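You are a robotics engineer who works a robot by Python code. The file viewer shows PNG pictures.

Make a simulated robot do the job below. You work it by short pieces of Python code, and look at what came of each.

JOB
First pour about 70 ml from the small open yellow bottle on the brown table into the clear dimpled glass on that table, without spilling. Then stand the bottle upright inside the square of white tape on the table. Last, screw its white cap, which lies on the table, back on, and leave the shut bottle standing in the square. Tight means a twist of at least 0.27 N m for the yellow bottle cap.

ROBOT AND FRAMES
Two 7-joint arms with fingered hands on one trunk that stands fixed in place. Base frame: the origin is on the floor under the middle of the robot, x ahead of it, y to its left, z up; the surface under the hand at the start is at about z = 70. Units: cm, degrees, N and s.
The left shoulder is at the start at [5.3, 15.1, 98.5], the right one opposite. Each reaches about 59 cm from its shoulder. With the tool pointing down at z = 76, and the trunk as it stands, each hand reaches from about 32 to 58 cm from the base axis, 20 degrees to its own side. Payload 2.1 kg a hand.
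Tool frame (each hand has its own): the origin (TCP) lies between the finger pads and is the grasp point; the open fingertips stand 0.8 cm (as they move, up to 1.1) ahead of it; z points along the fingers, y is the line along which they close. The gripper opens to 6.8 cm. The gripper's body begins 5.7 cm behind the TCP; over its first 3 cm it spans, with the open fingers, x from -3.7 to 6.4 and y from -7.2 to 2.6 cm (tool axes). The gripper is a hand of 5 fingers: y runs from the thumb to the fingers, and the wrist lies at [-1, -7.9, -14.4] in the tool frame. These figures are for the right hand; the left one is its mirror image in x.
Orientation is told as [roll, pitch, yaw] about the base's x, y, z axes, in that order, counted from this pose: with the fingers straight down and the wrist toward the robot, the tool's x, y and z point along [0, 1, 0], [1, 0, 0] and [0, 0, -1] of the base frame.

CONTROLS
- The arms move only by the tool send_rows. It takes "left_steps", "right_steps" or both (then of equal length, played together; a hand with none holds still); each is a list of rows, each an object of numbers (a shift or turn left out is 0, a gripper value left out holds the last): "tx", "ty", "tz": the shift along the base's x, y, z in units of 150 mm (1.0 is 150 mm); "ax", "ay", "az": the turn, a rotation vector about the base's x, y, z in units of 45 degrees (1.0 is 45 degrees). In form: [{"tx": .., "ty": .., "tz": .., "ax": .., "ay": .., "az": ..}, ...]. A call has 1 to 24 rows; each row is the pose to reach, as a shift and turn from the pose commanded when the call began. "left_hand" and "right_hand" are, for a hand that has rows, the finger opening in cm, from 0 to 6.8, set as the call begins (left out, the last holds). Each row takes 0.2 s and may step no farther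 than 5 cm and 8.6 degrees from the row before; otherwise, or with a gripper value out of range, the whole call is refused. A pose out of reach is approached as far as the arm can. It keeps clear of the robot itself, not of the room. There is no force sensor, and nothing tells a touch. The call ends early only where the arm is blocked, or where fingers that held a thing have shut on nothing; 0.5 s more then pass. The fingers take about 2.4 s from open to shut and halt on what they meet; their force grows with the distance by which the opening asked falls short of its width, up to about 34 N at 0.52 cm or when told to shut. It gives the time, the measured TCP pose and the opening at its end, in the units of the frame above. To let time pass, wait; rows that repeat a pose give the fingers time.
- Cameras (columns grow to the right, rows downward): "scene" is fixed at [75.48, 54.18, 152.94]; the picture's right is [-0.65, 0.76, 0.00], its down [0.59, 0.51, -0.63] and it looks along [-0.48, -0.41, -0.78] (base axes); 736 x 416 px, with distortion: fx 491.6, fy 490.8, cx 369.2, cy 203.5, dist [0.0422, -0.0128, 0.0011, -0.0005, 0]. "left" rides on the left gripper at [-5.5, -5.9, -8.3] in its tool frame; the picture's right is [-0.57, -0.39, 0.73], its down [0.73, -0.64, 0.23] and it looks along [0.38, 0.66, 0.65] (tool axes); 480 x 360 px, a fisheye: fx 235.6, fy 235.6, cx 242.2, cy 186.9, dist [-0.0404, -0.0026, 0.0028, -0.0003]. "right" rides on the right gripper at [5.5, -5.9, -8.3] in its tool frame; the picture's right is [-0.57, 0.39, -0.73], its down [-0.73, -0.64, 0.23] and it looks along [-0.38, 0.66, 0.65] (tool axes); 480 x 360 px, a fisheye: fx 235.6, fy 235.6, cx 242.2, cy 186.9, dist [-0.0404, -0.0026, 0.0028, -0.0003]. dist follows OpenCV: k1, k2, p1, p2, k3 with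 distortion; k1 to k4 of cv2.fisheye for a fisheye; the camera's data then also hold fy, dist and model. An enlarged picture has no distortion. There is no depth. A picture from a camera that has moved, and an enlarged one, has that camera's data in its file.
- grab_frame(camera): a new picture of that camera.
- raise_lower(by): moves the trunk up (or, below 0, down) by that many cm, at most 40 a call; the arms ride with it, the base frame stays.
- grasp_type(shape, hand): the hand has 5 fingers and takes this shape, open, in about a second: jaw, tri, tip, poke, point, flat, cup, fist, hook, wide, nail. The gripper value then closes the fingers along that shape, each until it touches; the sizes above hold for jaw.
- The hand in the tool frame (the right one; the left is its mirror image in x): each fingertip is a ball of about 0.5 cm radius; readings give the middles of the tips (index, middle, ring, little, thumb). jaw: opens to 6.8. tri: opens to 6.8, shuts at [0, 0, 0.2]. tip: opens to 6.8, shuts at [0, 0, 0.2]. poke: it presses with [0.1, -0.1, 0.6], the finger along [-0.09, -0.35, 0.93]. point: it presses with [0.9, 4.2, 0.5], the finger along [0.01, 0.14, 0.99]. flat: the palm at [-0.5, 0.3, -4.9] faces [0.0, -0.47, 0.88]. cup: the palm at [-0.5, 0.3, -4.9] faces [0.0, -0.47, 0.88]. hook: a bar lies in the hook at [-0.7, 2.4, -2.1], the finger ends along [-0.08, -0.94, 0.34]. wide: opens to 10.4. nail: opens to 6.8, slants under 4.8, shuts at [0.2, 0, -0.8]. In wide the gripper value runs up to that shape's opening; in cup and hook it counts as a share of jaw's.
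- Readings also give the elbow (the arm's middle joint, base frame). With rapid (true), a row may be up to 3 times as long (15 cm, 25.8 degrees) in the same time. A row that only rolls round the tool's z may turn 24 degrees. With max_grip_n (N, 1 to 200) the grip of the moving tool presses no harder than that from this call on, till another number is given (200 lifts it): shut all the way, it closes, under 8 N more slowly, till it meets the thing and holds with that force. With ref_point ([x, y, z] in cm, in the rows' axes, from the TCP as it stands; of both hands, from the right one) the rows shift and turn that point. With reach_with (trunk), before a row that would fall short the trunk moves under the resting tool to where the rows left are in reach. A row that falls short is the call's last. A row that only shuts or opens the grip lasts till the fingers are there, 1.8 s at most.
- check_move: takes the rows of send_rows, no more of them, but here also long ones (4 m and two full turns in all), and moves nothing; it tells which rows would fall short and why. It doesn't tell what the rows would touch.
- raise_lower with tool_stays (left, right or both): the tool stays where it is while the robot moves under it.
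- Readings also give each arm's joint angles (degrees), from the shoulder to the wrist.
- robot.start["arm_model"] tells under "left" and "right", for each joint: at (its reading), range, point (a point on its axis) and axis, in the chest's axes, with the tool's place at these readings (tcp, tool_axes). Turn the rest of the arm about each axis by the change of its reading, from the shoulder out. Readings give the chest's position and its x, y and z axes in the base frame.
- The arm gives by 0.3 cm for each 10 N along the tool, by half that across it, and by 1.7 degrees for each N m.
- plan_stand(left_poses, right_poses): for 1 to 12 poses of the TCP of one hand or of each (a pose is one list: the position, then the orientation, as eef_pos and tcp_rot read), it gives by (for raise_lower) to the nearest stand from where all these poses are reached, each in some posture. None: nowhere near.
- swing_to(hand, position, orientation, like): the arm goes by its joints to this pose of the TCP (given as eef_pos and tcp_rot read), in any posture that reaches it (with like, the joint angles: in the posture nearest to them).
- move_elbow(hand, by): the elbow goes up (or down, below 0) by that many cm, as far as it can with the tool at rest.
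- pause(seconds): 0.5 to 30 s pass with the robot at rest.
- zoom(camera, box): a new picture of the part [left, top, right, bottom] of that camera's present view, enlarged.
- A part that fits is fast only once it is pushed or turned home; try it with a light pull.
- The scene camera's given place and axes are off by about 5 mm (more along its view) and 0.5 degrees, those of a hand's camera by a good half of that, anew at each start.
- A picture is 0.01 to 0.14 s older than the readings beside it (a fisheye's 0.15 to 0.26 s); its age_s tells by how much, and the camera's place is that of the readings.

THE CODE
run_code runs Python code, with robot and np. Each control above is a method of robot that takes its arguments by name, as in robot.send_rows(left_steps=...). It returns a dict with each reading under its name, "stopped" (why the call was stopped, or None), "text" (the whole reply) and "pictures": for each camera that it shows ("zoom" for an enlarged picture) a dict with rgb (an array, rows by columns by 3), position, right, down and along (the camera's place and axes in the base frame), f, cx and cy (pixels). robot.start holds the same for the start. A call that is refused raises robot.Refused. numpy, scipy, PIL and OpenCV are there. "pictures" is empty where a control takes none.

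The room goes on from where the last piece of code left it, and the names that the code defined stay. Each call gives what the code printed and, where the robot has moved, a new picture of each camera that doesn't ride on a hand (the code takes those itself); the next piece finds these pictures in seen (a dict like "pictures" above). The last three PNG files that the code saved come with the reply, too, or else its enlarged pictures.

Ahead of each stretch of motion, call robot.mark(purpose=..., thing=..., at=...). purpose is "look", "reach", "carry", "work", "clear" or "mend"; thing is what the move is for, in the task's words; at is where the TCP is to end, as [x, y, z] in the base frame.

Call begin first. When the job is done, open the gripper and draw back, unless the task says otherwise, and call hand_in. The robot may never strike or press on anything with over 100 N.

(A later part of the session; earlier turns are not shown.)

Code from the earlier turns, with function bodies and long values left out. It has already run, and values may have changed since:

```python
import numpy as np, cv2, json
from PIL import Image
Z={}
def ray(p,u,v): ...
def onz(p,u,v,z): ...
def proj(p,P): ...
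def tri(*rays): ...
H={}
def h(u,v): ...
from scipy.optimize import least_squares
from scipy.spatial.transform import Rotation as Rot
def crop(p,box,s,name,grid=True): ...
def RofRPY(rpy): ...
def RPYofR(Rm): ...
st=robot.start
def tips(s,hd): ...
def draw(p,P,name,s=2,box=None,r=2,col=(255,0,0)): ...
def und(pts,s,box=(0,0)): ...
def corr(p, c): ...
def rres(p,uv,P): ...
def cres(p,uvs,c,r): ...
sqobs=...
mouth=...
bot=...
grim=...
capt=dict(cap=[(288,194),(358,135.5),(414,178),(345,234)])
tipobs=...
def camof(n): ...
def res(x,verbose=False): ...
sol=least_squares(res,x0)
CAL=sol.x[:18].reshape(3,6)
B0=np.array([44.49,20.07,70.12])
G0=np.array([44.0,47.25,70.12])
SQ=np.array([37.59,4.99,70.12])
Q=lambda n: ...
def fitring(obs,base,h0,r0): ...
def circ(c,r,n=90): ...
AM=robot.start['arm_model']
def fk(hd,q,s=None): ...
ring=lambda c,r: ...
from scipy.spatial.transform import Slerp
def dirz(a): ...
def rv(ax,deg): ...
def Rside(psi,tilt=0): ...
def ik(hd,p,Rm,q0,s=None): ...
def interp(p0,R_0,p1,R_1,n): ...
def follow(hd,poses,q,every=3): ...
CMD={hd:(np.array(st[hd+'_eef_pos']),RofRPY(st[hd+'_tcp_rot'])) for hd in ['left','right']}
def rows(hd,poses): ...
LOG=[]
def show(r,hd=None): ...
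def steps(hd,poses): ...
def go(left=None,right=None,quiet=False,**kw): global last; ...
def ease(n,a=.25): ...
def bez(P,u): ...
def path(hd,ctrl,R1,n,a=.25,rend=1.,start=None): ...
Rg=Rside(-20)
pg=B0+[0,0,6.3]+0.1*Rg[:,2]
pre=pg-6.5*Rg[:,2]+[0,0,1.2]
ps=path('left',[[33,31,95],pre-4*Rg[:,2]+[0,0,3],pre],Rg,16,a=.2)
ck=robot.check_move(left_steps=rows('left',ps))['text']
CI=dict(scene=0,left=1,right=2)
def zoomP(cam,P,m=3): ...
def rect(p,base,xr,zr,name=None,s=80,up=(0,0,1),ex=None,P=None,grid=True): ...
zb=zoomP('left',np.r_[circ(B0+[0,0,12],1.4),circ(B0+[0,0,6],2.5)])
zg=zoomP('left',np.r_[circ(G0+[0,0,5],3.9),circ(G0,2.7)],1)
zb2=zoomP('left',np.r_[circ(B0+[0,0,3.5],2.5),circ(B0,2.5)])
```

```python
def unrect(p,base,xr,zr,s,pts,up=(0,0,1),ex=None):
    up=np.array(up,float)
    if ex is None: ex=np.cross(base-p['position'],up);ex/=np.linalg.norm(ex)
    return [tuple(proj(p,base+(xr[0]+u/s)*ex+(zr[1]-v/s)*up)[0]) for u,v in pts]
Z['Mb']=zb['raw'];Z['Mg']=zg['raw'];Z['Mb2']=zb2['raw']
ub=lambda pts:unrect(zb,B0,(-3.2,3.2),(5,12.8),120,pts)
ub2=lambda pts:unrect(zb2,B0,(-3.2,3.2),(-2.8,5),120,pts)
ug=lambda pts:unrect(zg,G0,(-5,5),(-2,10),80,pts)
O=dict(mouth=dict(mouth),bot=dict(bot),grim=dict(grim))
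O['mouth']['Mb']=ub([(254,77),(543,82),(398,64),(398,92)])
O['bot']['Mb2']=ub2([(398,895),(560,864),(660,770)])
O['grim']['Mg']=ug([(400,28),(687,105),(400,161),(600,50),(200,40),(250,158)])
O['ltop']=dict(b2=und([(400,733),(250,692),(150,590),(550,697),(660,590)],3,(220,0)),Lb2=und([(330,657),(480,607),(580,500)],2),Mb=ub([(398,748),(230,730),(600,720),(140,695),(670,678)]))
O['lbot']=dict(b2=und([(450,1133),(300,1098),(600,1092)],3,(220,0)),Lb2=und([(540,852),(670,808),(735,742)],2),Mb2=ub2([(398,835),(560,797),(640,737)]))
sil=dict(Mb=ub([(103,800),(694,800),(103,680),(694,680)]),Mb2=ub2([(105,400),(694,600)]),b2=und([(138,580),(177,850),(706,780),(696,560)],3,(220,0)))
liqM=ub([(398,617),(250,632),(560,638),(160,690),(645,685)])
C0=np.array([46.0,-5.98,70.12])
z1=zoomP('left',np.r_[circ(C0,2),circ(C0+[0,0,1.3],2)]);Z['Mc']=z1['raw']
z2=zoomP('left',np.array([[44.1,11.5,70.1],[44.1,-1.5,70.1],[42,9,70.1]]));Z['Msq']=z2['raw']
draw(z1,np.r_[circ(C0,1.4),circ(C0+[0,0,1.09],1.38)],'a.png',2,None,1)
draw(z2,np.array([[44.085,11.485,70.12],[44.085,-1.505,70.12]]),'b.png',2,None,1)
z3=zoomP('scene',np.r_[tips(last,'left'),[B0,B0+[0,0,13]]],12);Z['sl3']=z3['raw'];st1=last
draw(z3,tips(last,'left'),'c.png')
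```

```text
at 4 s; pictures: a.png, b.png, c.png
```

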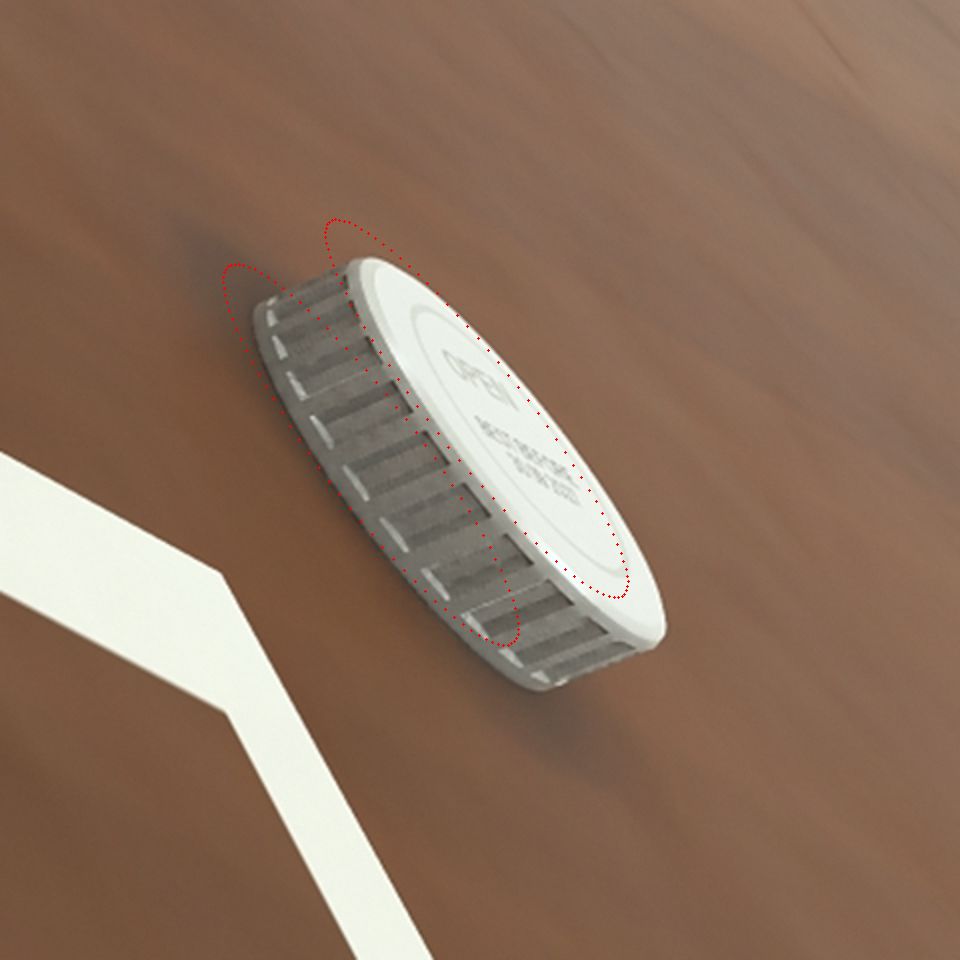

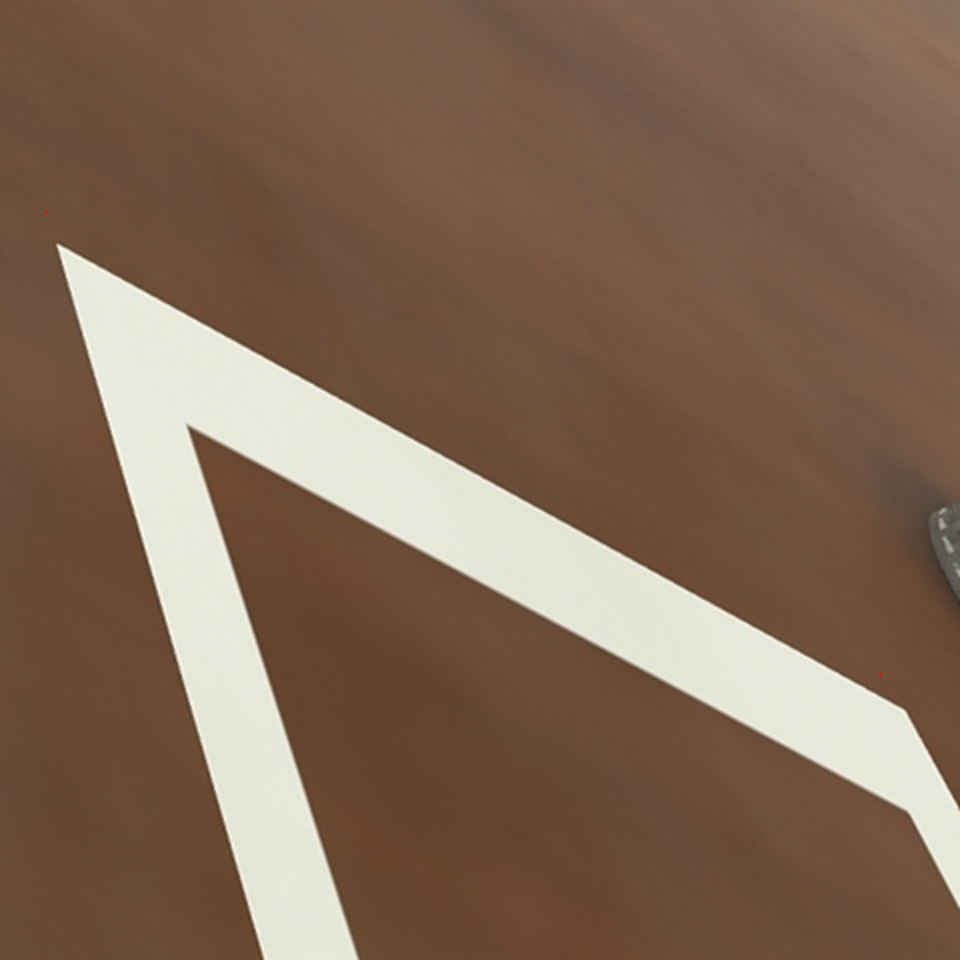

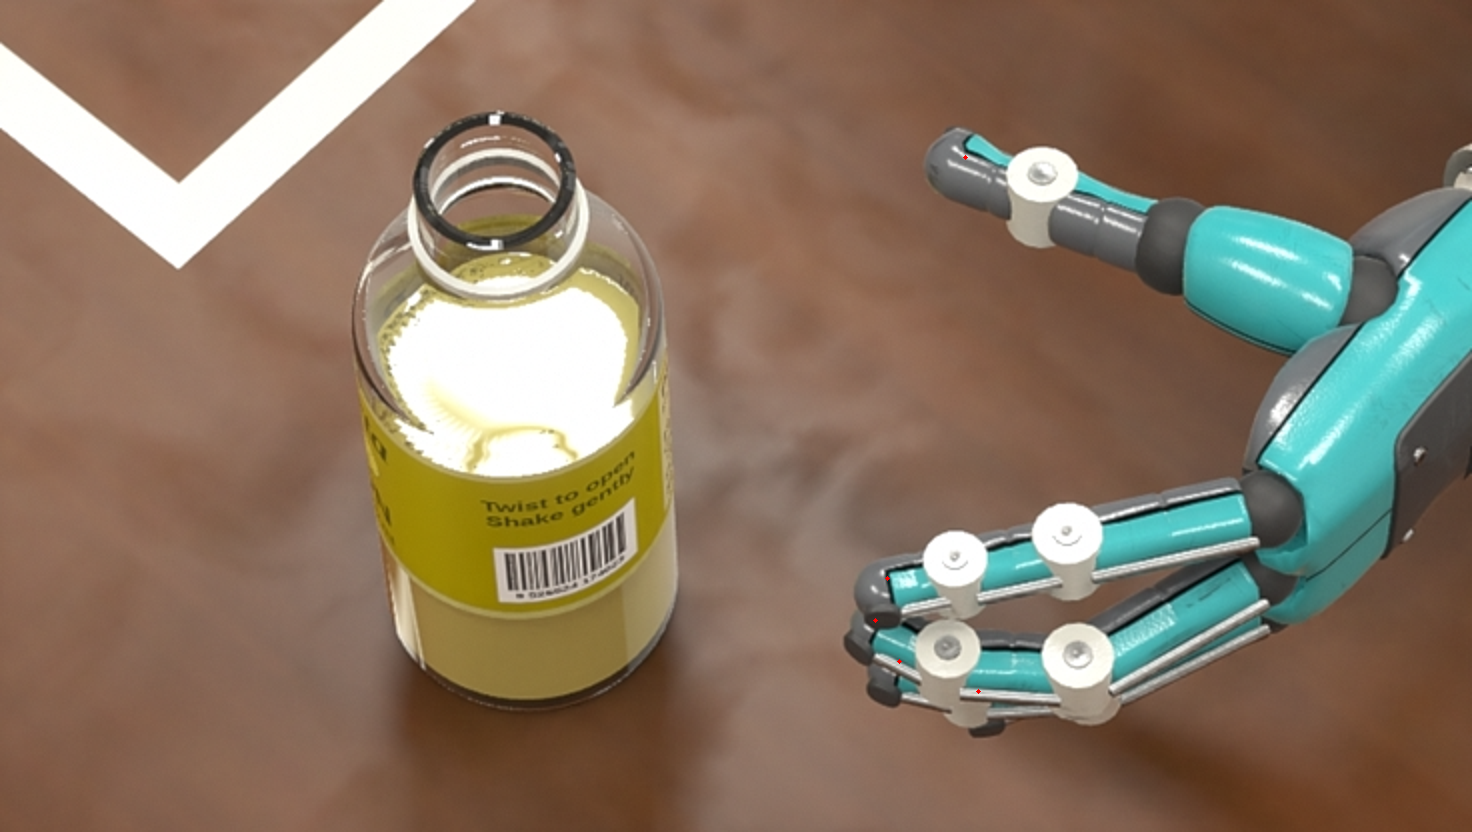

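```python
O['captop']=dict(cap=capt['cap'],Mc=und([(368,257),(350,275),(667,620),(648,647),(500,370),(600,500),(440,440),(540,565)],2))
O['capbot']=dict(cap=[(355,264.5),(320,258),(400,248)],Mc=und([(253,320),(300,440),(380,560),(480,660),(540,691)],2))
def silres(p,uvs,c,r,ax=np.array([0,0,1.])):
    o=[]
    for uv in uvs:
        oo,d=ray(p,*uv);n=np.cross(d,ax);n/=np.linalg.norm(n);o.append(abs((c-oo)@n)-r)
    return np.array(o)
def res2(x,verbose=False):
    C=x[:36].reshape(6,6); cx,cy,zt,yaw,s,bx,by,bh,rm,rb,gx,gy,gh,gr,lt,rl,lb,ri,kx,ky,kh,kr=x[36:]
    out={}
    ns=[.1,.1,.1,.1,.1,.1]
    out['prior']=np.concatenate([C[0]/[.4,.4,.8,.4,.4,.4],C[1]/[.2,.2,.4,.25,.25,.25],C[2]/[.2,.2,.4,.25,.25,.25],C[3]/ns,C[4]/ns,C[5]/ns,[(zt-70)/.4]])
    def Q(n):
        if n in('Lt','Rt'): return corr(Z[n],C[camof(n)])
        if n[0]=='M': return corr(Z[n],C[1]+C[5])
        if n[0]=='L': return corr(Z[n],C[1]+C[3])
        if n[0]=='R': return corr(Z[n],C[2]+C[4])
        return corr(Z[n],C[0])
    Rz=Rot.from_euler('z',yaw,degrees=True).as_matrix()
    cs=np.array([[-1,-1,0],[-1,1,0],[1,1,0],[1,-1,0]])*s/2@Rz.T+[cx,cy,zt]
    for n,o in sqobs.items(): out['sq'+n]=np.concatenate([rres(Q(n),uv,P) for uv,P in zip(o,cs)])/(.04 if n=='ssq' else .08)
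    out['sqM']=np.concatenate([rres(Q('Msq'),uv,P) for uv,P in zip(und([(57,243),(905,711)],2),cs[2:])])/.04
    for k,c,r_,sg in [('mouth',[bx,by,zt+bh],rm,.04),('bot',[bx,by,zt+.05],rb,.06),('grim',[gx,gy,zt+gh],gr,.06),('ltop',[bx,by,zt+lt],rl,.04),('lbot',[bx,by,zt+lb],ri,.04),('captop',[kx,ky,zt+kh],kr,.04),('capbot',[kx,ky,zt],kr+.02,.04)]:
        for n,o in O[k].items():
            q=Q(n);c=np.array(c);el=abs((c-q['position'])[2])/np.linalg.norm(c-q['position'])
            out[k+n]=cres(q,o,c,r_)/sg*min(1,el/.7)
    for n,o in sil.items(): out['sil'+n]=silres(Q(n),o,np.array([bx,by,zt]),rl)/.03
    for n,(hd,ii,o) in tipobs.items():
        T=tips(st,hd); out['t'+n]=np.concatenate([rres(Q(n),uv,T[i]) for i,uv in zip(ii,o)])/(.08 if n[1]=='t' else .15)
    T=tips(st1,'left');out['t3']=np.concatenate([rres(Q('sl3'),uv,T[i]) for i,uv in zip([4,0],und([(958,167),(884,588)],2))])/.12
    if verbose:
        for k,v in out.items(): print(k,v)
    return np.concatenate(list(out.values()))
x0=np.r_[sol.x[:18],np.zeros(18),sol.x[18:],7.59,2.4,.36,2.25,46,-6,1.1,1.38]
sol2=least_squares(res2,x0); res2(sol2.x,True)
CC=sol2.x[:36].reshape(6,6);print(CC)
nm='cx,cy,zt,yaw,s,bx,by,bh,rm,rb,gx,gy,gh,gr,lt,rl,lb,ri,kx,ky,kh,kr'.split(',')
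sd=np.sqrt(np.diag(np.linalg.inv(sol2.jac.T@sol2.jac)))
F=dict(zip(nm,sol2.x[36:]));print({k:(round(float(v),2),round(float(e),2)) for (k,v),e in zip(F.items(),sd[36:])})
CAL=CC[:3].copy();ZT=F['zt'];B0=np.array([F['bx'],F['by'],ZT]);G0=np.array([F['gx'],F['gy'],ZT]);SQ=np.array([F['cx'],F['cy'],ZT]);C0=np.array([F['kx'],F['ky'],ZT])
qM=corr(Z['Mb'],CC[1]+CC[5])
for r_ in [2.15,2.2,2.25]:
    s=least_squares(lambda x:cres(qM,liqM,B0+[0,0,x[0]],r_),[6.8]);print(r_,s.x,s.fun)
```

```text
prior [ 0.3  -0.36  1.18 -0.49  0.26 -0.49 -1.16 -1.61 -1.39  0.92  0.75  0.12  0.84 -0.29 -0.25  0.02 -0.62 -0.24 -0.26  0.18 -1.81 -0.32  0.07  0.48
  0.15 -0.21 -0.05 -0.01 -0.3  -0.06  0.63  0.26  1.86  0.27  0.38 -0.65  0.33]
sqssq [ 0.12  0.19 -0.19  0.02  0.38 -0.21  0.14 -0.54  0.22  0.15 -0.5   0.28]
sqLsq [-0.3  -0.17  0.03 -0.05  0.34 -0.12 -0.75  0.19 -0.45  1.22  0.72  0.19]
sqRsq [-0.33  0.44 -0.03 -0.17 -1.01 -0.12  0.6  -0.03  0.1   0.07  0.12 -0.  ]
sqM [-0.35  0.12 -0.51 -0.23  0.04 -0.31]
mouthb2 [-0.05 -0.28 -0.64  0.15  0.62 -0.61  0.08 -0.05]
mouthLb2 [ 0.11  0.02 -0.17 -0.08 -0.68 -0.41  0.58  0.09]
mouthRb2 [ 0.11 -0.34 -0.21 -0.32  0.61  1.27]
mouthMb [-0.05  0.15  0.93  0.7 ]
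botb2 [-0.87 -1.04 -0.01  0.14]
botLb2 [-0.1   0.6  -0.35  0.83]
botRb2 [-0.21 -0.98 -0.35  1.24]
botMb2 [0.06 0.8  0.38]
grimglass [ 0.12 -0.57 -0.35  0.13 -0.83  1.26  1.01  0.45]
grimLg [-0.06 -0.74  0.59  0.4   0.23  0.94 -0.71 -1.14]
grimMg [ 0.27 -0.29 -0.87 -0.37 -0.62 -0.65]
ltopb2 [-0.07 -0.5   0.16  0.03 -0.56]
ltopLb2 [ 0.38  0.14 -0.09]
ltopMb [ 0.06  0.24 -0.    0.24 -0.57]
lbotb2 [-0.46  0.17  1.01]
lbotLb2 [-0.14 -0.06 -0.82]
lbotMb2 [-0.08 -0.02  0.43]
captopcap [-0.06 -0.16 -0.11 -0.46]
captopMc [ 0.14  0.27  0.59 -0.09  0.04 -0.01 -0.03  0.55]
capbotcap [ 0.13  0.35 -0.12]
capbotMc [-0.48 -0.14  0.96 -0.33 -0.42]
silMb [0.33 0.24 0.33 0.26]
silMb2 [-0.2   0.09]
silb2 [ 0.42 -0.41 -0.52 -0.13]
tsl [-0.19  0.11  0.14  0.07 -0.07 -0.03  0.01 -0.22  0.09  0.18  0.02 -0.2  -0.48  0.12  0.51]
tsr [ 0.41 -0.38  0.12  0.58 -0.32  0.01  0.8  -0.6   0.21]
tLt [ 0.29 -0.39  0.09  0.15 -0.15  0.05  0.61  0.02  0.71  0.58 -0.9  -0.28 -0.91  0.99  0.42]
tRt [-0.05 -0.28  0.11  0.3  -0.39  0.61 -0.01 -0.65  0.56  0.36  1.38 -1.14 -0.55 -0.2   0.01]
t3 [-0.57 -0.14  0.34 -0.05 -0.41  0.17]
[[ 0.12 -0.14  0.95 -0.19  0.11 -0.2 ]
 [-0.23 -0.32 -0.56  0.23  0.19  0.03]
 [ 0.17 -0.06 -0.1   0.   -0.16 -0.06]
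 [-0.03  0.02 -0.18 -0.03  0.01  0.05]
 [ 0.02 -0.02 -0.   -0.   -0.03 -0.01]
 [ 0.06  0.03  0.19  0.03  0.04 -0.06]]
{'cx': (37.49, 0.07), 'cy': (5.01, 0.08), 'zt': (70.13, 0.11), 'yaw': (0.04, 0.14), 's': (12.98, 0.04), 'bx': (44.39, 0.06), 'by': (20.1, 0.06), 'bh': (12.05, 0.06), 'rm': (1.19, 0.01), 'rb': (2.34, 0.02), 'gx': (43.89, 0.07), 'gy': (47.2, 0.07), 'gh': (8.81, 0.09), 'gr': (3.99, 0.02), 'lt': (7.58, 0.05), 'rl': (2.36, 0.01), 'lb': (0.43, 0.08), 'ri': (2.31, 0.05), 'kx': (45.89, 0.08), 'ky': (-5.91, 0.1), 'kh': (1.09, 0.02), 'kr': (1.39, 0.02)}
2.15 [6.94] [-0.    0.05  0.01 -0.14 -0.03]
2.2 [6.91] [ 0.01  0.05  0.01 -0.17 -0.05]
2.25 [6.89] [ 0.03  0.06  0.02 -0.2  -0.08]
at 4 s; pictures: none, as the robot has not moved
```

```python
pg=B0+[0,0,6.2]+0.15*Rg[:,2]
robot.mark(purpose='reach',thing='yellow bottle',at=[float(v) for v in pg])
r=go(left=path('left',[pg-2.5*Rg[:,2],pg],Rg,6))
r=go(left=[(pg,Rg)],left_hand=0)
H['l2']=robot.grab_frame(camera='left')['pictures']['left']
draw(corr(H['l2'],CAL[1]),np.concatenate([circ(B0+[0,0,z],r_,40) for z,r_ in [(0,2.35),(12.05,1.19),(7.58,2.36)]]),'l.png',2,None,1)
z3=zoomP('scene',np.r_[tips(last,'left'),[B0,B0+[0,0,13]]],14)
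draw(z3,np.r_[tips(last,'left'),circ(B0+[0,0,12.05],1.19,30),circ(B0,2.35,30)],'c.png')
```

```text
t 5.8 stopped None chest [3.84, 0.01, 98.72]
left [44.27, 19.96, 76.51] err [-0.2  -0.01  0.18] rerr [ 0.03  0.14 -0.1 ] w 6.78 
 q [16.3, 12.2, 17.9, 79.7, 98.2, -39.5, 1.1] elbow [10.62, 20.72, 78.02] 
 tips [[-0.46, 3.79, 0.15], [0.71, 3.87, 0.32], [1.77, 3.93, -0.05], [2.77, 3.73, -1.23], [-0.01, -3.92, 0.02]]
 chest axes: [[0.988, -0.0002, -0.1547], [0.0, 1.0, -0.0011], [0.1547, 0.0011, 0.988]]
t 7.7 stopped None chest [3.85, 0.02, 98.73]
left [44.26, 19.95, 76.5] err [-0.21 -0.02  0.17] rerr [ 0.36 -0.    0.  ] w 3.12 
 q [16.3, 12.1, 18.0, 79.7, 98.3, -39.6, 0.7] elbow [10.66, 20.54, 77.65] 
 tips [[-0.32, 2.35, 0.33], [0.74, 2.25, 0.19], [1.76, 2.36, -0.02], [2.8, 2.29, -0.76], [-0.01, -2.57, 0.27]]
 chest axes: [[0.988, -0.0002, -0.1547], [0.0, 1.0, -0.0012], [0.1547, 0.0012, 0.988]]
at 8 s; pictures: scene, l.png, c.png
```

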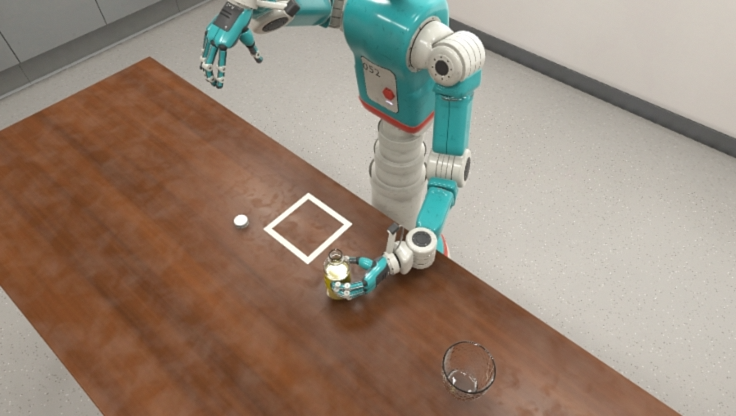

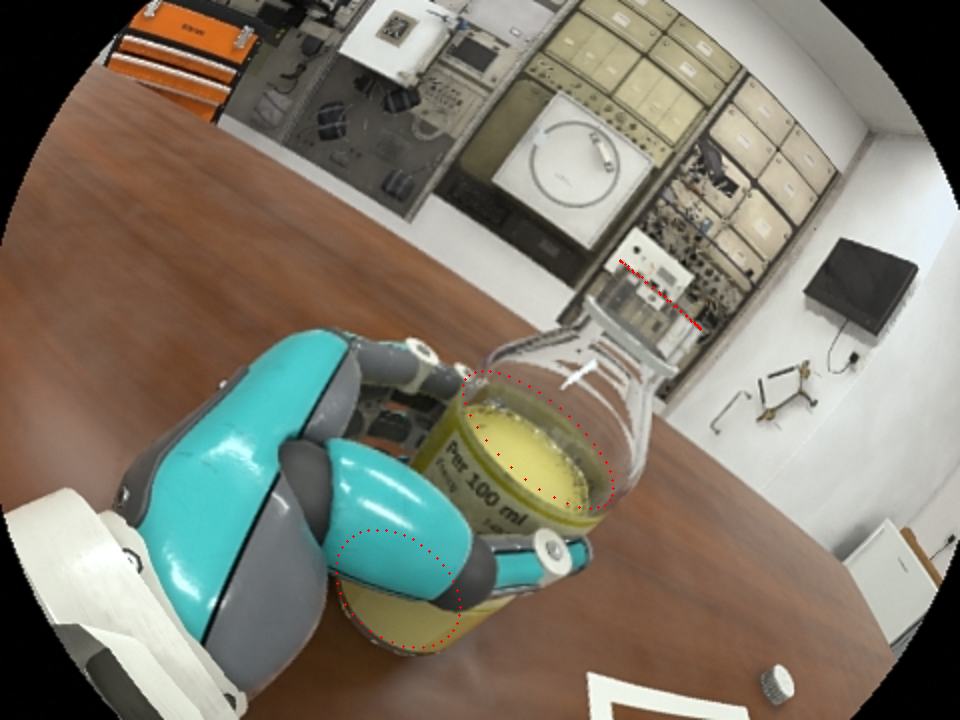

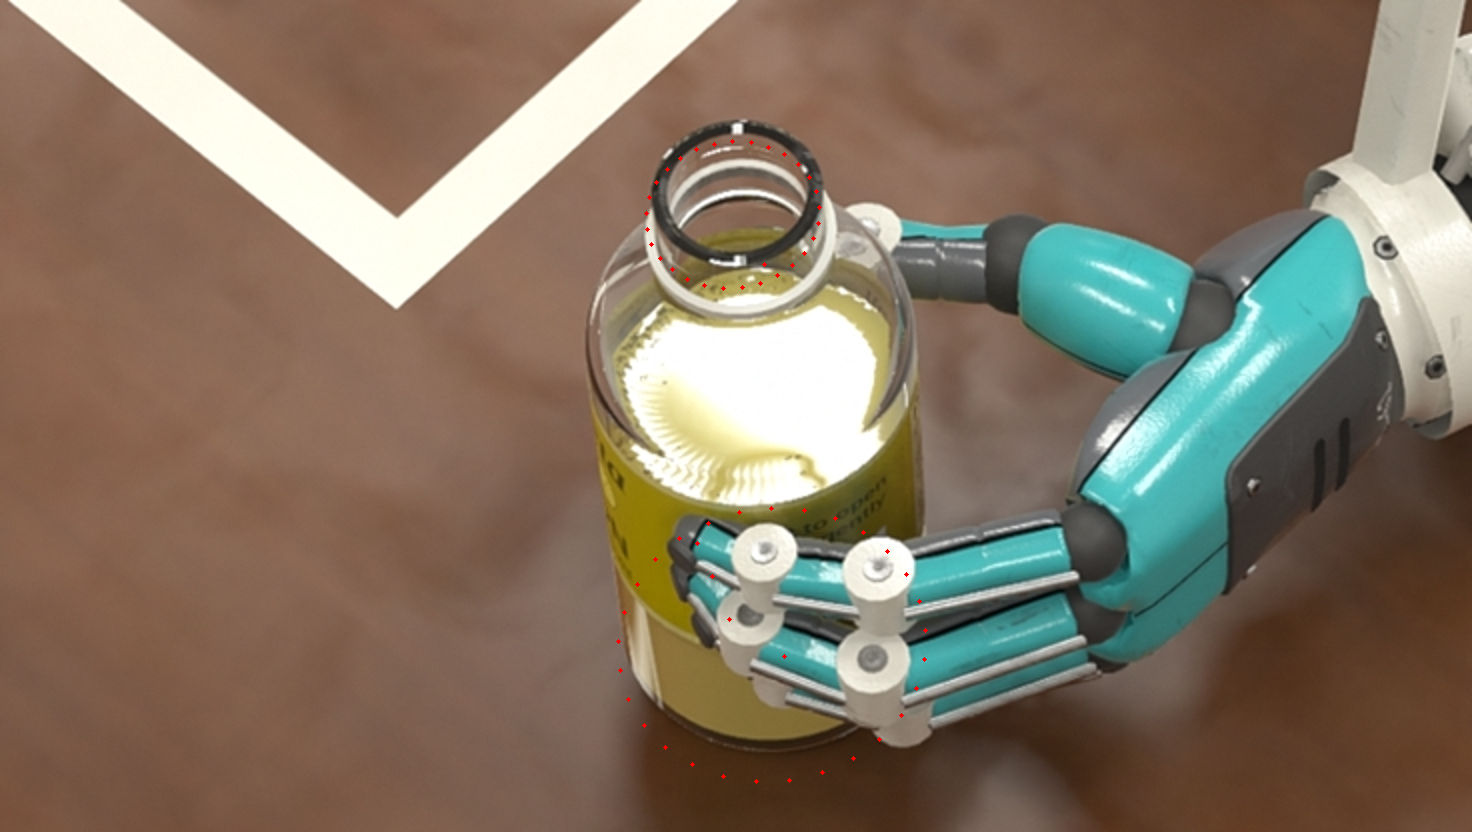

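```python
B1=B0+[-.45,-.15,0]
zb=zoomP('left',np.r_[circ(B1+[0,0,12],1.4),circ(B1+[0,0,7],2.5)])
rect(zb,B1,(-3.2,3.2),(5,12.8),'zb.png',120,P=np.r_[circ(B1+[0,0,6.9],2.17),circ(B1+[0,0,7.58],2.36),circ(B1+[0,0,12.05],1.19)])
zb2=zoomP('left',np.r_[circ(B1+[0,0,3.5],2.5),circ(B1,2.5)])
a=rect(zb2,B1,(-3.2,3.2),(-4,4),'zb2.png',120,P=np.r_[circ(B1+[0,0,0.4],2.22),circ(B1,2.35)])
```

```text
at 8 s; pictures: zb.png, zb2.png
```

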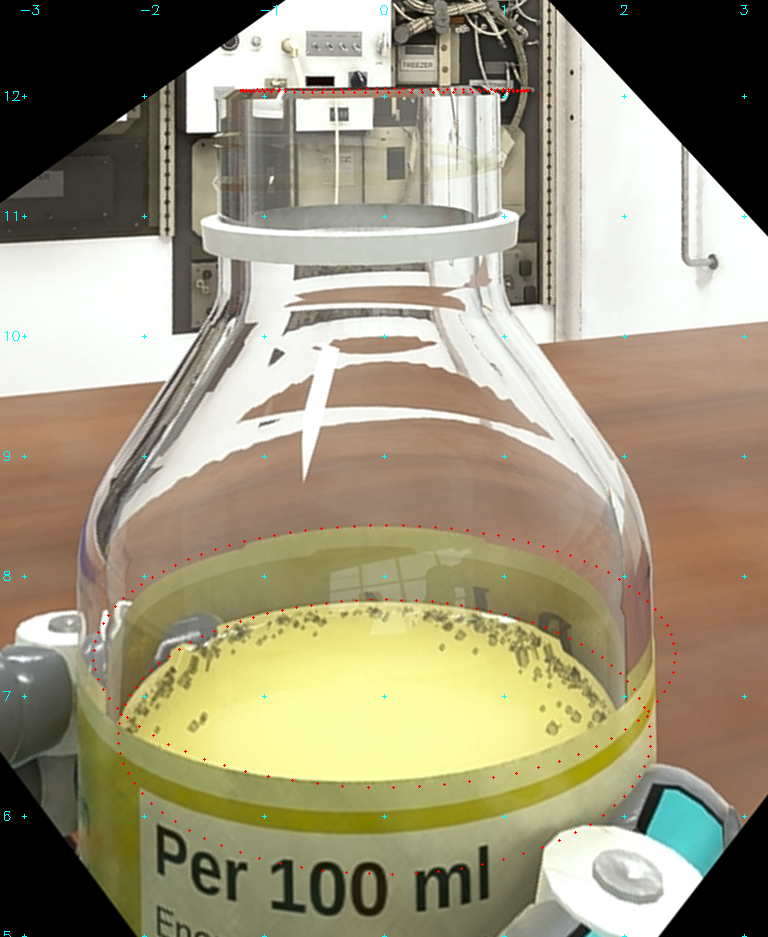

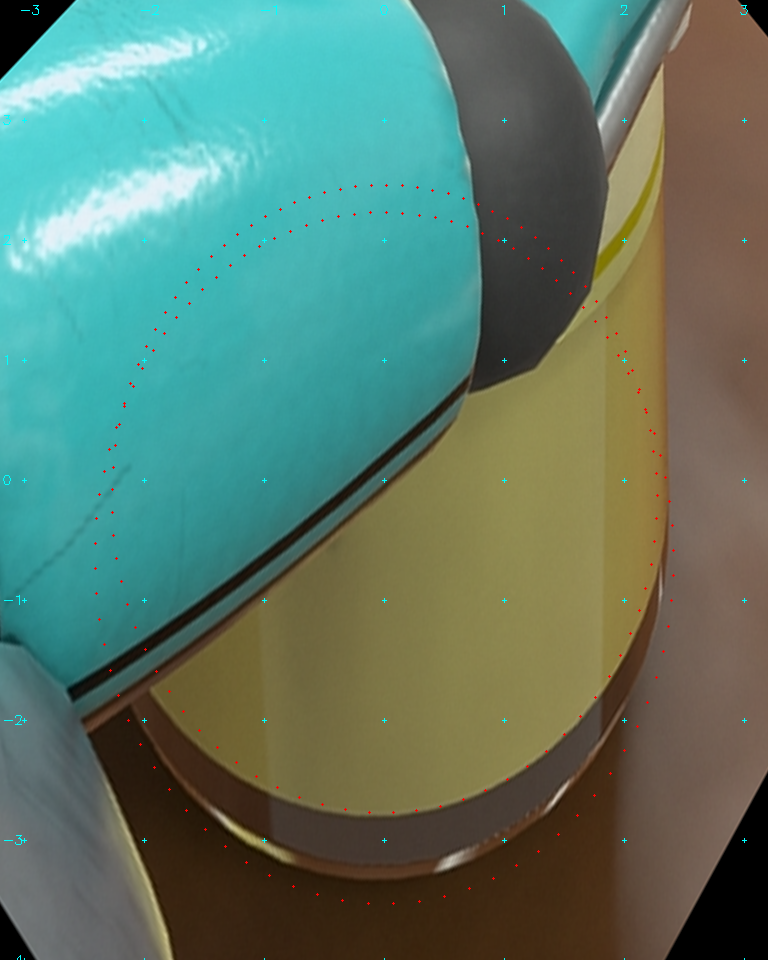

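```python
def circ3(c,ax,r,n=90):
    ax=np.array(ax,float);ax/=np.linalg.norm(ax);a=np.cross(ax,[1,.1,.2]);a/=np.linalg.norm(a);b=np.cross(ax,a)
    t=np.linspace(0,2*np.pi,n);return np.array(c)+r*(np.outer(np.cos(t),a)+np.outer(np.sin(t),b))
def cres3(p,uvs,c,ax,r):
    o=[]
    for uv in uvs:
        oo,d=ray(p,*uv);w=oo+d*((c-oo)@ax)/(d@ax)-c;n=np.linalg.norm(w);e=w/n;tg=np.cross(ax,e)
        m=np.cross(d,tg);m/=np.linalg.norm(m);o.append((n-r)*abs(e@m))
    return np.array(o)
ub=lambda pts:unrect(zb,B1,(-3.2,3.2),(5,12.8),120,pts)
ub2=lambda pts:unrect(zb2,B1,(-3.2,3.2),(-4,4),120,pts)
def fb(x):
    b=np.r_[x[:2],ZT];ax=np.r_[x[2:4],1];ax/=np.linalg.norm(ax)
    return np.r_[silres(zb,ub([(219,120),(500,120)]),b,1.18,ax),silres(zb,ub([(77,620),(655,640),(78,820)]),b,2.35,ax),silres(zb2,ub2([(665,100),(668,480)]),b,2.35,ax),
      cres3(z3,und([(738,120),(652,195),(824,190),(738,268)],2),b+ax*12.05,ax,1.19),cres3(z3,und([(775,753),(700,738),(650,702)],2),b+ax*.05,ax,2.31),
      cres3(zb2,ub2([(380,880),(560,808),(220,820)]),b+ax*.05,ax,2.31),cres3(zb,ub([(366,783),(366,525),(560,745),(180,757)]),b+ax*7.58,ax,2.36)]
s=least_squares(fb,[*B1[:2],0,0]);print(s.x,np.degrees(s.x[2:]),s.fun)
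def meas(r,hd): return np.array(r[hd+'_eef_pos']),RofRPY(r[hd+'_tcp_rot'])
pm,Rm_=meas(last,'left')
ax=np.r_[s.x[2:4],1];ax/=np.linalg.norm(ax)
bT=Rm_.T@(np.r_[s.x[:2],ZT]-pm);aT=Rm_.T@ax;print(bT,aT*57.3)
def mkvol(ri=2.15,zb_=.35):
    zz=np.array([zb_,7.9,8.45,8.9,9.4,9.9,10.2,10.5,12.05]);rr=np.array([ri,ri,ri-.1,ri-.26,1.57,1.21,1.04,.98,.98])
    z=np.arange(zb_+.01,12.05,.02);r=np.interp(z,zz,rr)
    def V(th,head=0):
        t=np.radians(th)
        d=(0.98*np.sin(t)-head-(12.05-z)*np.cos(t))/np.sin(t)
        u=np.clip(d/r,-1,1);return np.sum(r*r*(np.arccos(u)-u*np.sqrt(1-u*u)))*.02
    return V,np.pi*ri**2*(6.88-zb_),np.sum(np.pi*r*r)*.02
V,V0,Vt=mkvol();print(V0,Vt)
for th in [55,60,65,70,72,75,80,85,88,90,91,92,93,95]: print(th,round(V(th),1),round(V0-V(th),1),round(V0-V(th,.2),1))
```

```text
[44.   19.96  0.01  0.01] [0.52 0.37] [ 0.05 -0.06  0.05 -0.01  0.05  0.02  0.01  0.09  0.06 -0.07 -0.07 -0.04  0.02  0.1   0.03  0.05  0.01  0.04 -0.02  0.02  0.05]
[ 6.37 -0.23 -0.11] [-57.29   0.84  -0.32]
94.82873862915888 137.35207243567572
55 131.0 -36.2 -38.3
60 127.4 -32.6 -35.4
65 121.9 -27.1 -30.8
70 113.4 -18.6 -23.5
72 108.5 -13.7 -19.3
75 98.8 -3.9 -10.9
80 76.1 18.8 10.5
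85 51.3 43.5 35.1
88 37.0 57.9 49.9
90 27.9 66.9 59.3
91 23.7 71.2 63.9
92 19.6 75.2 68.2
93 15.8 79.0 72.4
95 9.1 85.7 80.0
at 8 s; pictures: none, as the robot has not moved
```

```python
PSI=30;hax=dirz(PSI);pd=dirz(PSI-90)
OFFL=np.array([-.2,0,.17])
# tool orientation with the bottle truly upright
def Rup(psi):
    R_=Rside(psi);a=R_@aT;w=np.cross(a,[0,0,1]);return Rot.from_rotvec(w).as_matrix()@R_
RIMZ=ZT+8.8
def pourpose(th,back,hh):
    R_=rv(hax,th)@Rup(PSI);a=R_@aT;dn=rv(hax,th)@pd
    lip=np.r_[G0[:2],RIMZ+hh]-back*pd
    return lip-1.1*dn-12.05*a-R_@bT-OFFL,R_
bz=np.array([0,2,4,6,7.9,8.5,9,9.5,10,10.4,10.9,12.05]);br=np.array([2.35]*5+[2.25,2.07,1.74,1.38,1.19,1.34,1.19])
def cloud():
    Pb=np.concatenate([circ3(bT+aT*z,aT,np.interp(z,bz,br),24) for z in np.arange(0,12.1,.25)])
    hp=[([0,-2.9,.3],.6),([0,-3.3,-1],.9),([0,-3.5,-4.5],1.3),([0,3,.4],.6),([0,4,-2.5],1),([2.8,4,-3],1),([2.8,2.8,-.8],.7),([3,1,-5.5],1),([-1,1.5,-5.5],1),([1,-2,-6.5],3),([1,-4.6,-10],3.3),([1,-7.9,-14.4],4.5),([-6,-6.6,-9],1.8)]
    return np.r_[Pb,[h_[0] for h_ in hp]],np.r_[np.zeros(len(Pb)),[h_[1] for h_ in hp]]
def clear(pose):
    P,rr=cloud();W=pose[0]+OFFL+P@pose[1].T
    dr=np.linalg.norm(W[:,:2]-G0[:2],axis=1)-4.0;dz=W[:,2]-RIMZ
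    return (np.hypot(np.maximum(dr,0),np.maximum(dz,0))-rr).min(),(W[:,2]-rr-ZT).min()
pe,Re=pourpose(62,2.2,3.2)
print(pe)
p0,R_0=CMD['left']
def sm(u): u=np.clip(u,0,1);return u*u*(3-2*u)
n=24;ps=[]
ctrl=[p0,p0+[0,0,11],[36,36,88],[34.5,54,90],pe+[-.8,1.5,2.5],pe]
us=np.linspace(0,1,400);PP=np.array([bez(ctrl,u) for u in us])
sl=Slerp([0,1],Rot.from_matrix([R_0,Rup(PSI)]))
for i,u in enumerate(ease(n,.15)):
    tt=(i+1)/n
    ps.append((bez(ctrl,u),rv(hax,62*sm((tt-.45)/.55))@sl(sm((tt-.08)/.62)).as_matrix()))
S=steps('left',ps)
for a,b in zip(ps,S): print(a[0],b,np.array(clear(a)))
print(robot.check_move(left_steps=rows('left',ps))['text'])
q=follow('left',ps,np.array(last['left_joint angles']),6)
pp=[pourpose(th,b,h_) for th,b,h_ in [(70,1.8,2.7),(76,1.6,2.4),(85,1.5,2),(92,1.4,1.8)]]
print([np.array(clear(a)) for a in pp]);follow('left',pp,q,1)
print(robot.check_move(left_steps=rows('left',ps[1::2]+pp))['text'])
```

```text
[40.39 54.   80.29]
[44.46 19.98 76.7 ] [0.37 0.  ] [15.51  0.33]
[44.41 20.09 77.75] [1.06 0.  ] [15.46  1.39]
[44.19 20.54 79.33] [1.66 0.75] [15.44  2.97]
[43.66 21.68 81.22] [2.27 1.91] [15.18  4.86]
[42.92 23.39 82.83] [2.46 2.88] [14.02  6.46]
[42.07 25.54 84.13] [2.65 3.68] [12.03  7.77]
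[41.19 28.03 85.16] [2.84 4.29] [9.99 8.8 ]
[40.31 30.76 85.96] [2.97 4.72] [8.12 9.6 ]
[39.5  33.63 86.54] [3.04 4.97] [ 6.69 10.19]
[38.8  36.56 86.91] [3.03 5.03] [ 5.87 10.57]
[38.23 39.45 87.1 ] [2.95 4.92] [ 4.07 10.76]
[37.82 42.23 87.1 ] [2.81 4.84] [ 2.7  10.72]
[37.57 44.83 86.93] [2.62 5.23] [ 1.98 10.43]
[37.49 47.18 86.59] [2.38 5.78] [1.64 9.96]
[37.57 49.24 86.09] [2.12 6.28] [2.04 9.37]
[37.8  50.98 85.46] [1.86 6.67] [3.09 8.7 ]
[38.15 52.35 84.7 ] [1.61 6.92] [3.82 8.01]
[38.6  53.36 83.86] [1.39 7.03] [4.01 7.32]
[39.09 54.01 82.95] [1.22 6.84] [3.3  6.67]
[39.58 54.31 82.04] [1.08 6.32] [2.74 6.07]
[40.01 54.32 81.2 ] [0.95 5.48] [2.12 5.56]
[40.25 54.18 80.66] [0.61 4.31] [1.45 5.32]
[40.36 54.05 80.37] [0.33 2.83] [1.06 5.25]
[40.39 54.   80.29] [0.1  1.01] [0.94 5.24]
every row is in reach
left fingertips at the last pose, as now bent (base frame): [[41.4, 55.2, 81.9], [40.9, 55.9, 81.5], [40.2, 56.8, 81.2], [39.1, 57.4, 81.1], [39.5, 52.4, 78.3]]
5 [42.07 25.54 84.13] [ 10.  21.  23. 101.  79. -34.  37.] 0.01 elbow [ 8.   23.97 78.57]
11 [37.82 42.23 87.1 ] [  8.  28.  44.  96.  63. -32.  51.] 0.0 elbow [ 7.01 26.85 80.  ]
17 [38.6  53.36 83.86] [ 25.  42.  42.  56.  91. -23. -19.] 0.06 elbow [11.41 30.85 84.44]
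23 [40.39 54.   80.29] [ 41.  40.  48.  34.  99. -30. -75.] 0.0 elbow [15.04 30.7  86.47]
[array([0.79, 6.2 ]), array([0.79, 7.07]), array([0.89, 8.33]), array([1.05, 8.83])]
0 [40.5  53.81 80.57] [ 39.  39.  46.  39.  96. -28. -76.] 0.01 elbow [14.78 30.34 85.82]
1 [40.57 53.69 80.88] [ 37.  39.  44.  43.  93. -26. -77.] 0.01 elbow [14.53 30.16 85.43]
2 [40.64 53.58 81.38] [ 35.  39.  42.  48.  90. -24. -78.] 0.01 elbow [14.16 30.04 85.04]
3 [40.74 53.39 81.88] [ 34.  39.  39.  52.  86. -22. -78.] 0.01 elbow [13.81 30.   84.77]
every row is in reach
left fingertips at the last pose, as now bent (base frame): [[42.2, 53.8, 83.5], [41.6, 54.6, 83.6], [41.0, 55.5, 83.9], [39.9, 56.0, 84.3], [39.3, 52.7, 79.7]]
at 8 s; pictures: scene
```

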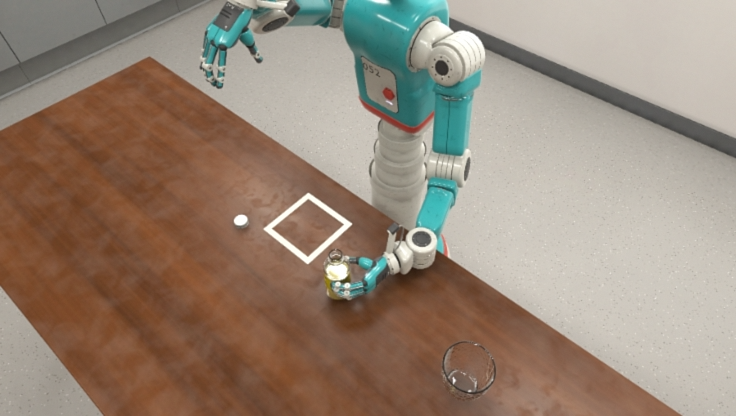

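```python
TH=58
pe,Re=pourpose(TH,2.1,4.0)
ctrl=[p0,p0+[0,0,11],[36,36,89],[34,54,91],pe+[-.8,1.5,2.5],pe]
ps=[]
for i,u in enumerate(ease(n,.15)):
    tt=(i+1)/n
    ps.append((bez(ctrl,u),rv(hax,TH*sm((tt-.45)/.55))@sl(sm((tt-.08)/.62)).as_matrix()))
print(np.array([clear(a) for a in ps]).min(0),steps('left',ps).max(0))
robot.mark(purpose='carry',thing='yellow bottle to the glass',at=[float(v) for v in pe])
r=go(left=ps)
def bpose(r):
    pm,Rm_=meas(r,'left');return pm+Rm_@bT,Rm_@aT
def lookpour(side=True):
    global zs,zl,zgl
    b,a=bpose(last);print('tilt',np.degrees(np.arccos(a[2])),'mouth',b+12.05*a)
    P=np.r_[circ3(b+12.05*a,a,1.19,30),circ3(b+7.58*a,a,2.36,40),circ3(b,a,2.35,40),circ(G0+[0,0,8.8],4,60)]
    f=robot.grab_frame(camera='left')['pictures']['left'];draw(corr(f,CAL[1]),P,'l.png',2,None,1)
    zs=zoomP('scene',np.r_[P,circ(G0,3)],4);draw(zs,P,'s.png',2,None,1)
lookpour()
```

```text
[1.2  0.33] [3.06 6.58]
t 13.7 stopped None chest [3.93, 0.18, 98.79]
left [40.27, 53.8, 80.77] err [-0.24 -0.    0.07] rerr [-0.18 -0.07  0.15] w 3.34 
 q [32.8, 40.3, 41.6, 44.6, 101.2, -24.7, -60.1] elbow [13.42, 30.51, 84.87] 
 tips [[-0.47, 2.02, 0.28], [0.82, 2.15, 0.3], [1.87, 2.27, 0.06], [3.05, 1.98, -0.81], [0.13, -2.71, 0.13]]
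 chest axes: [[0.988, -0.0004, -0.1547], [0.0, 1.0, -0.0026], [0.1547, 0.0026, 0.988]]
tilt 57.80816635257455 mouth [42.52 49.53 83.78]
at 14 s; pictures: scene, l.png, s.png
```

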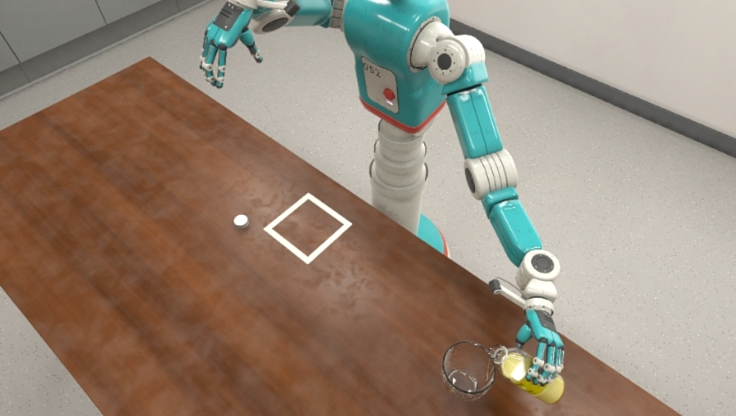

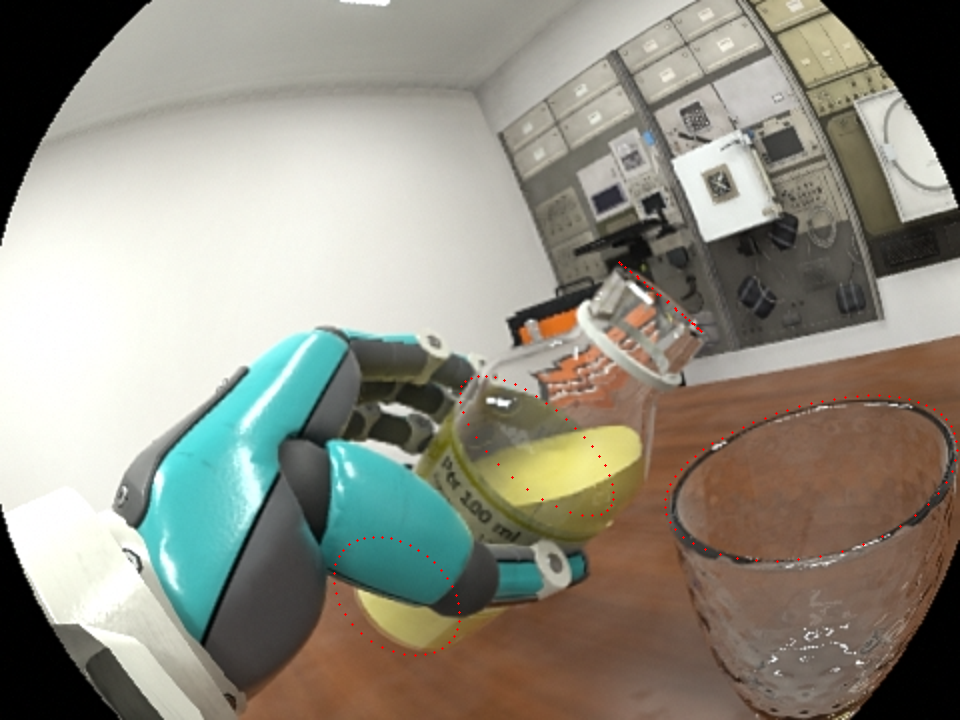

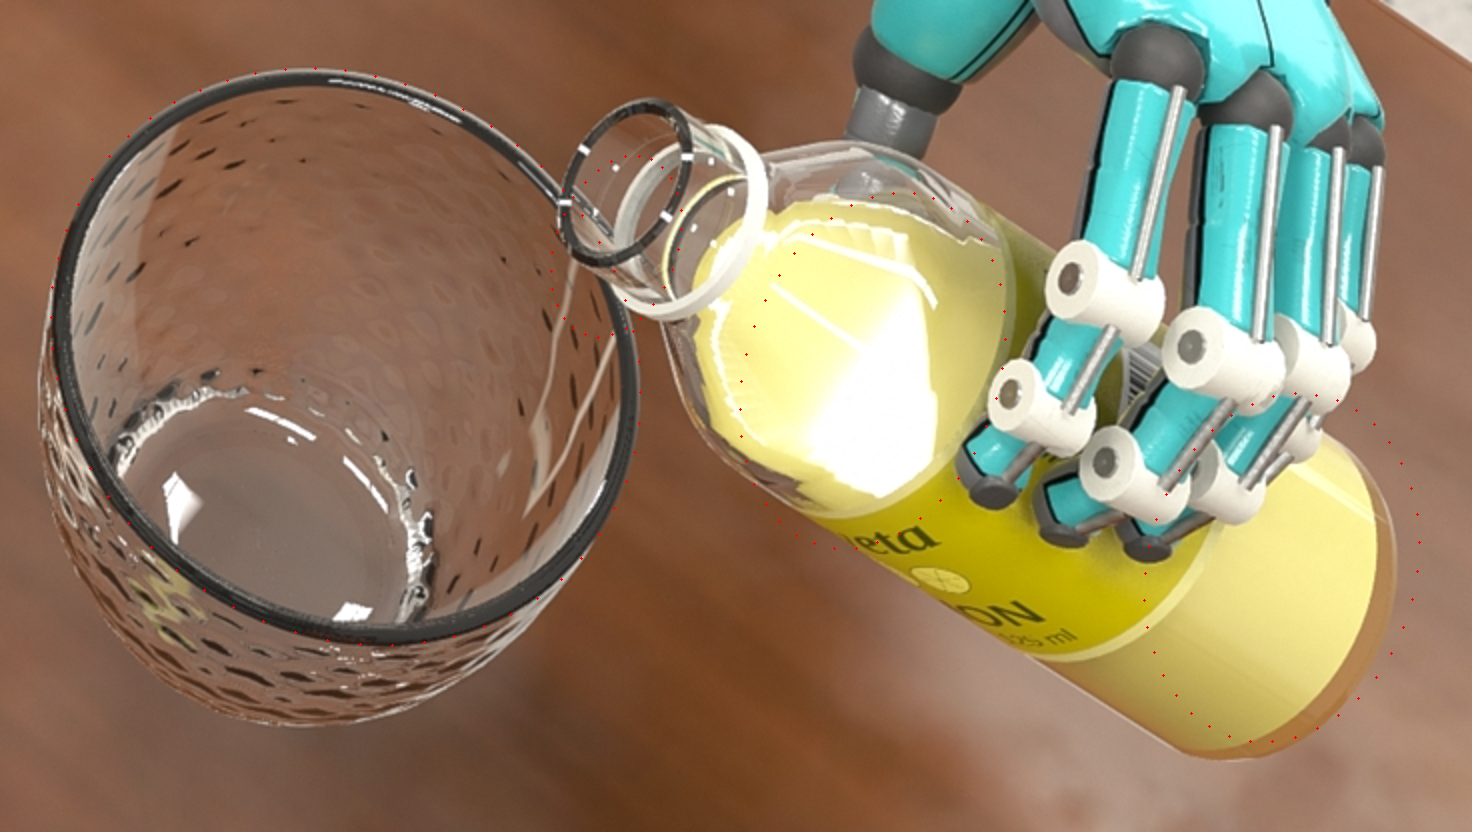

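```python
b,a=bpose(last)
zb=zoomP('left',np.r_[circ3(b+12*a,a,1.4),circ3(b+7*a,a,2.5)])
rect(zb,b,(-3.2,3.2),(5,12.8),'zb.png',120,up=a,P=np.r_[circ3(b+7.58*a,a,2.36),circ3(b+12.05*a,a,1.19)])
zb2=zoomP('left',np.r_[circ3(b+3.5*a,a,2.5),circ3(b,a,2.5)])
_=rect(zb2,b,(-3.2,3.2),(-4,4),'zb2.png',120,up=a,P=circ3(b,a,2.35))
```

```text
at 14 s; pictures: zb.png, zb2.png
```

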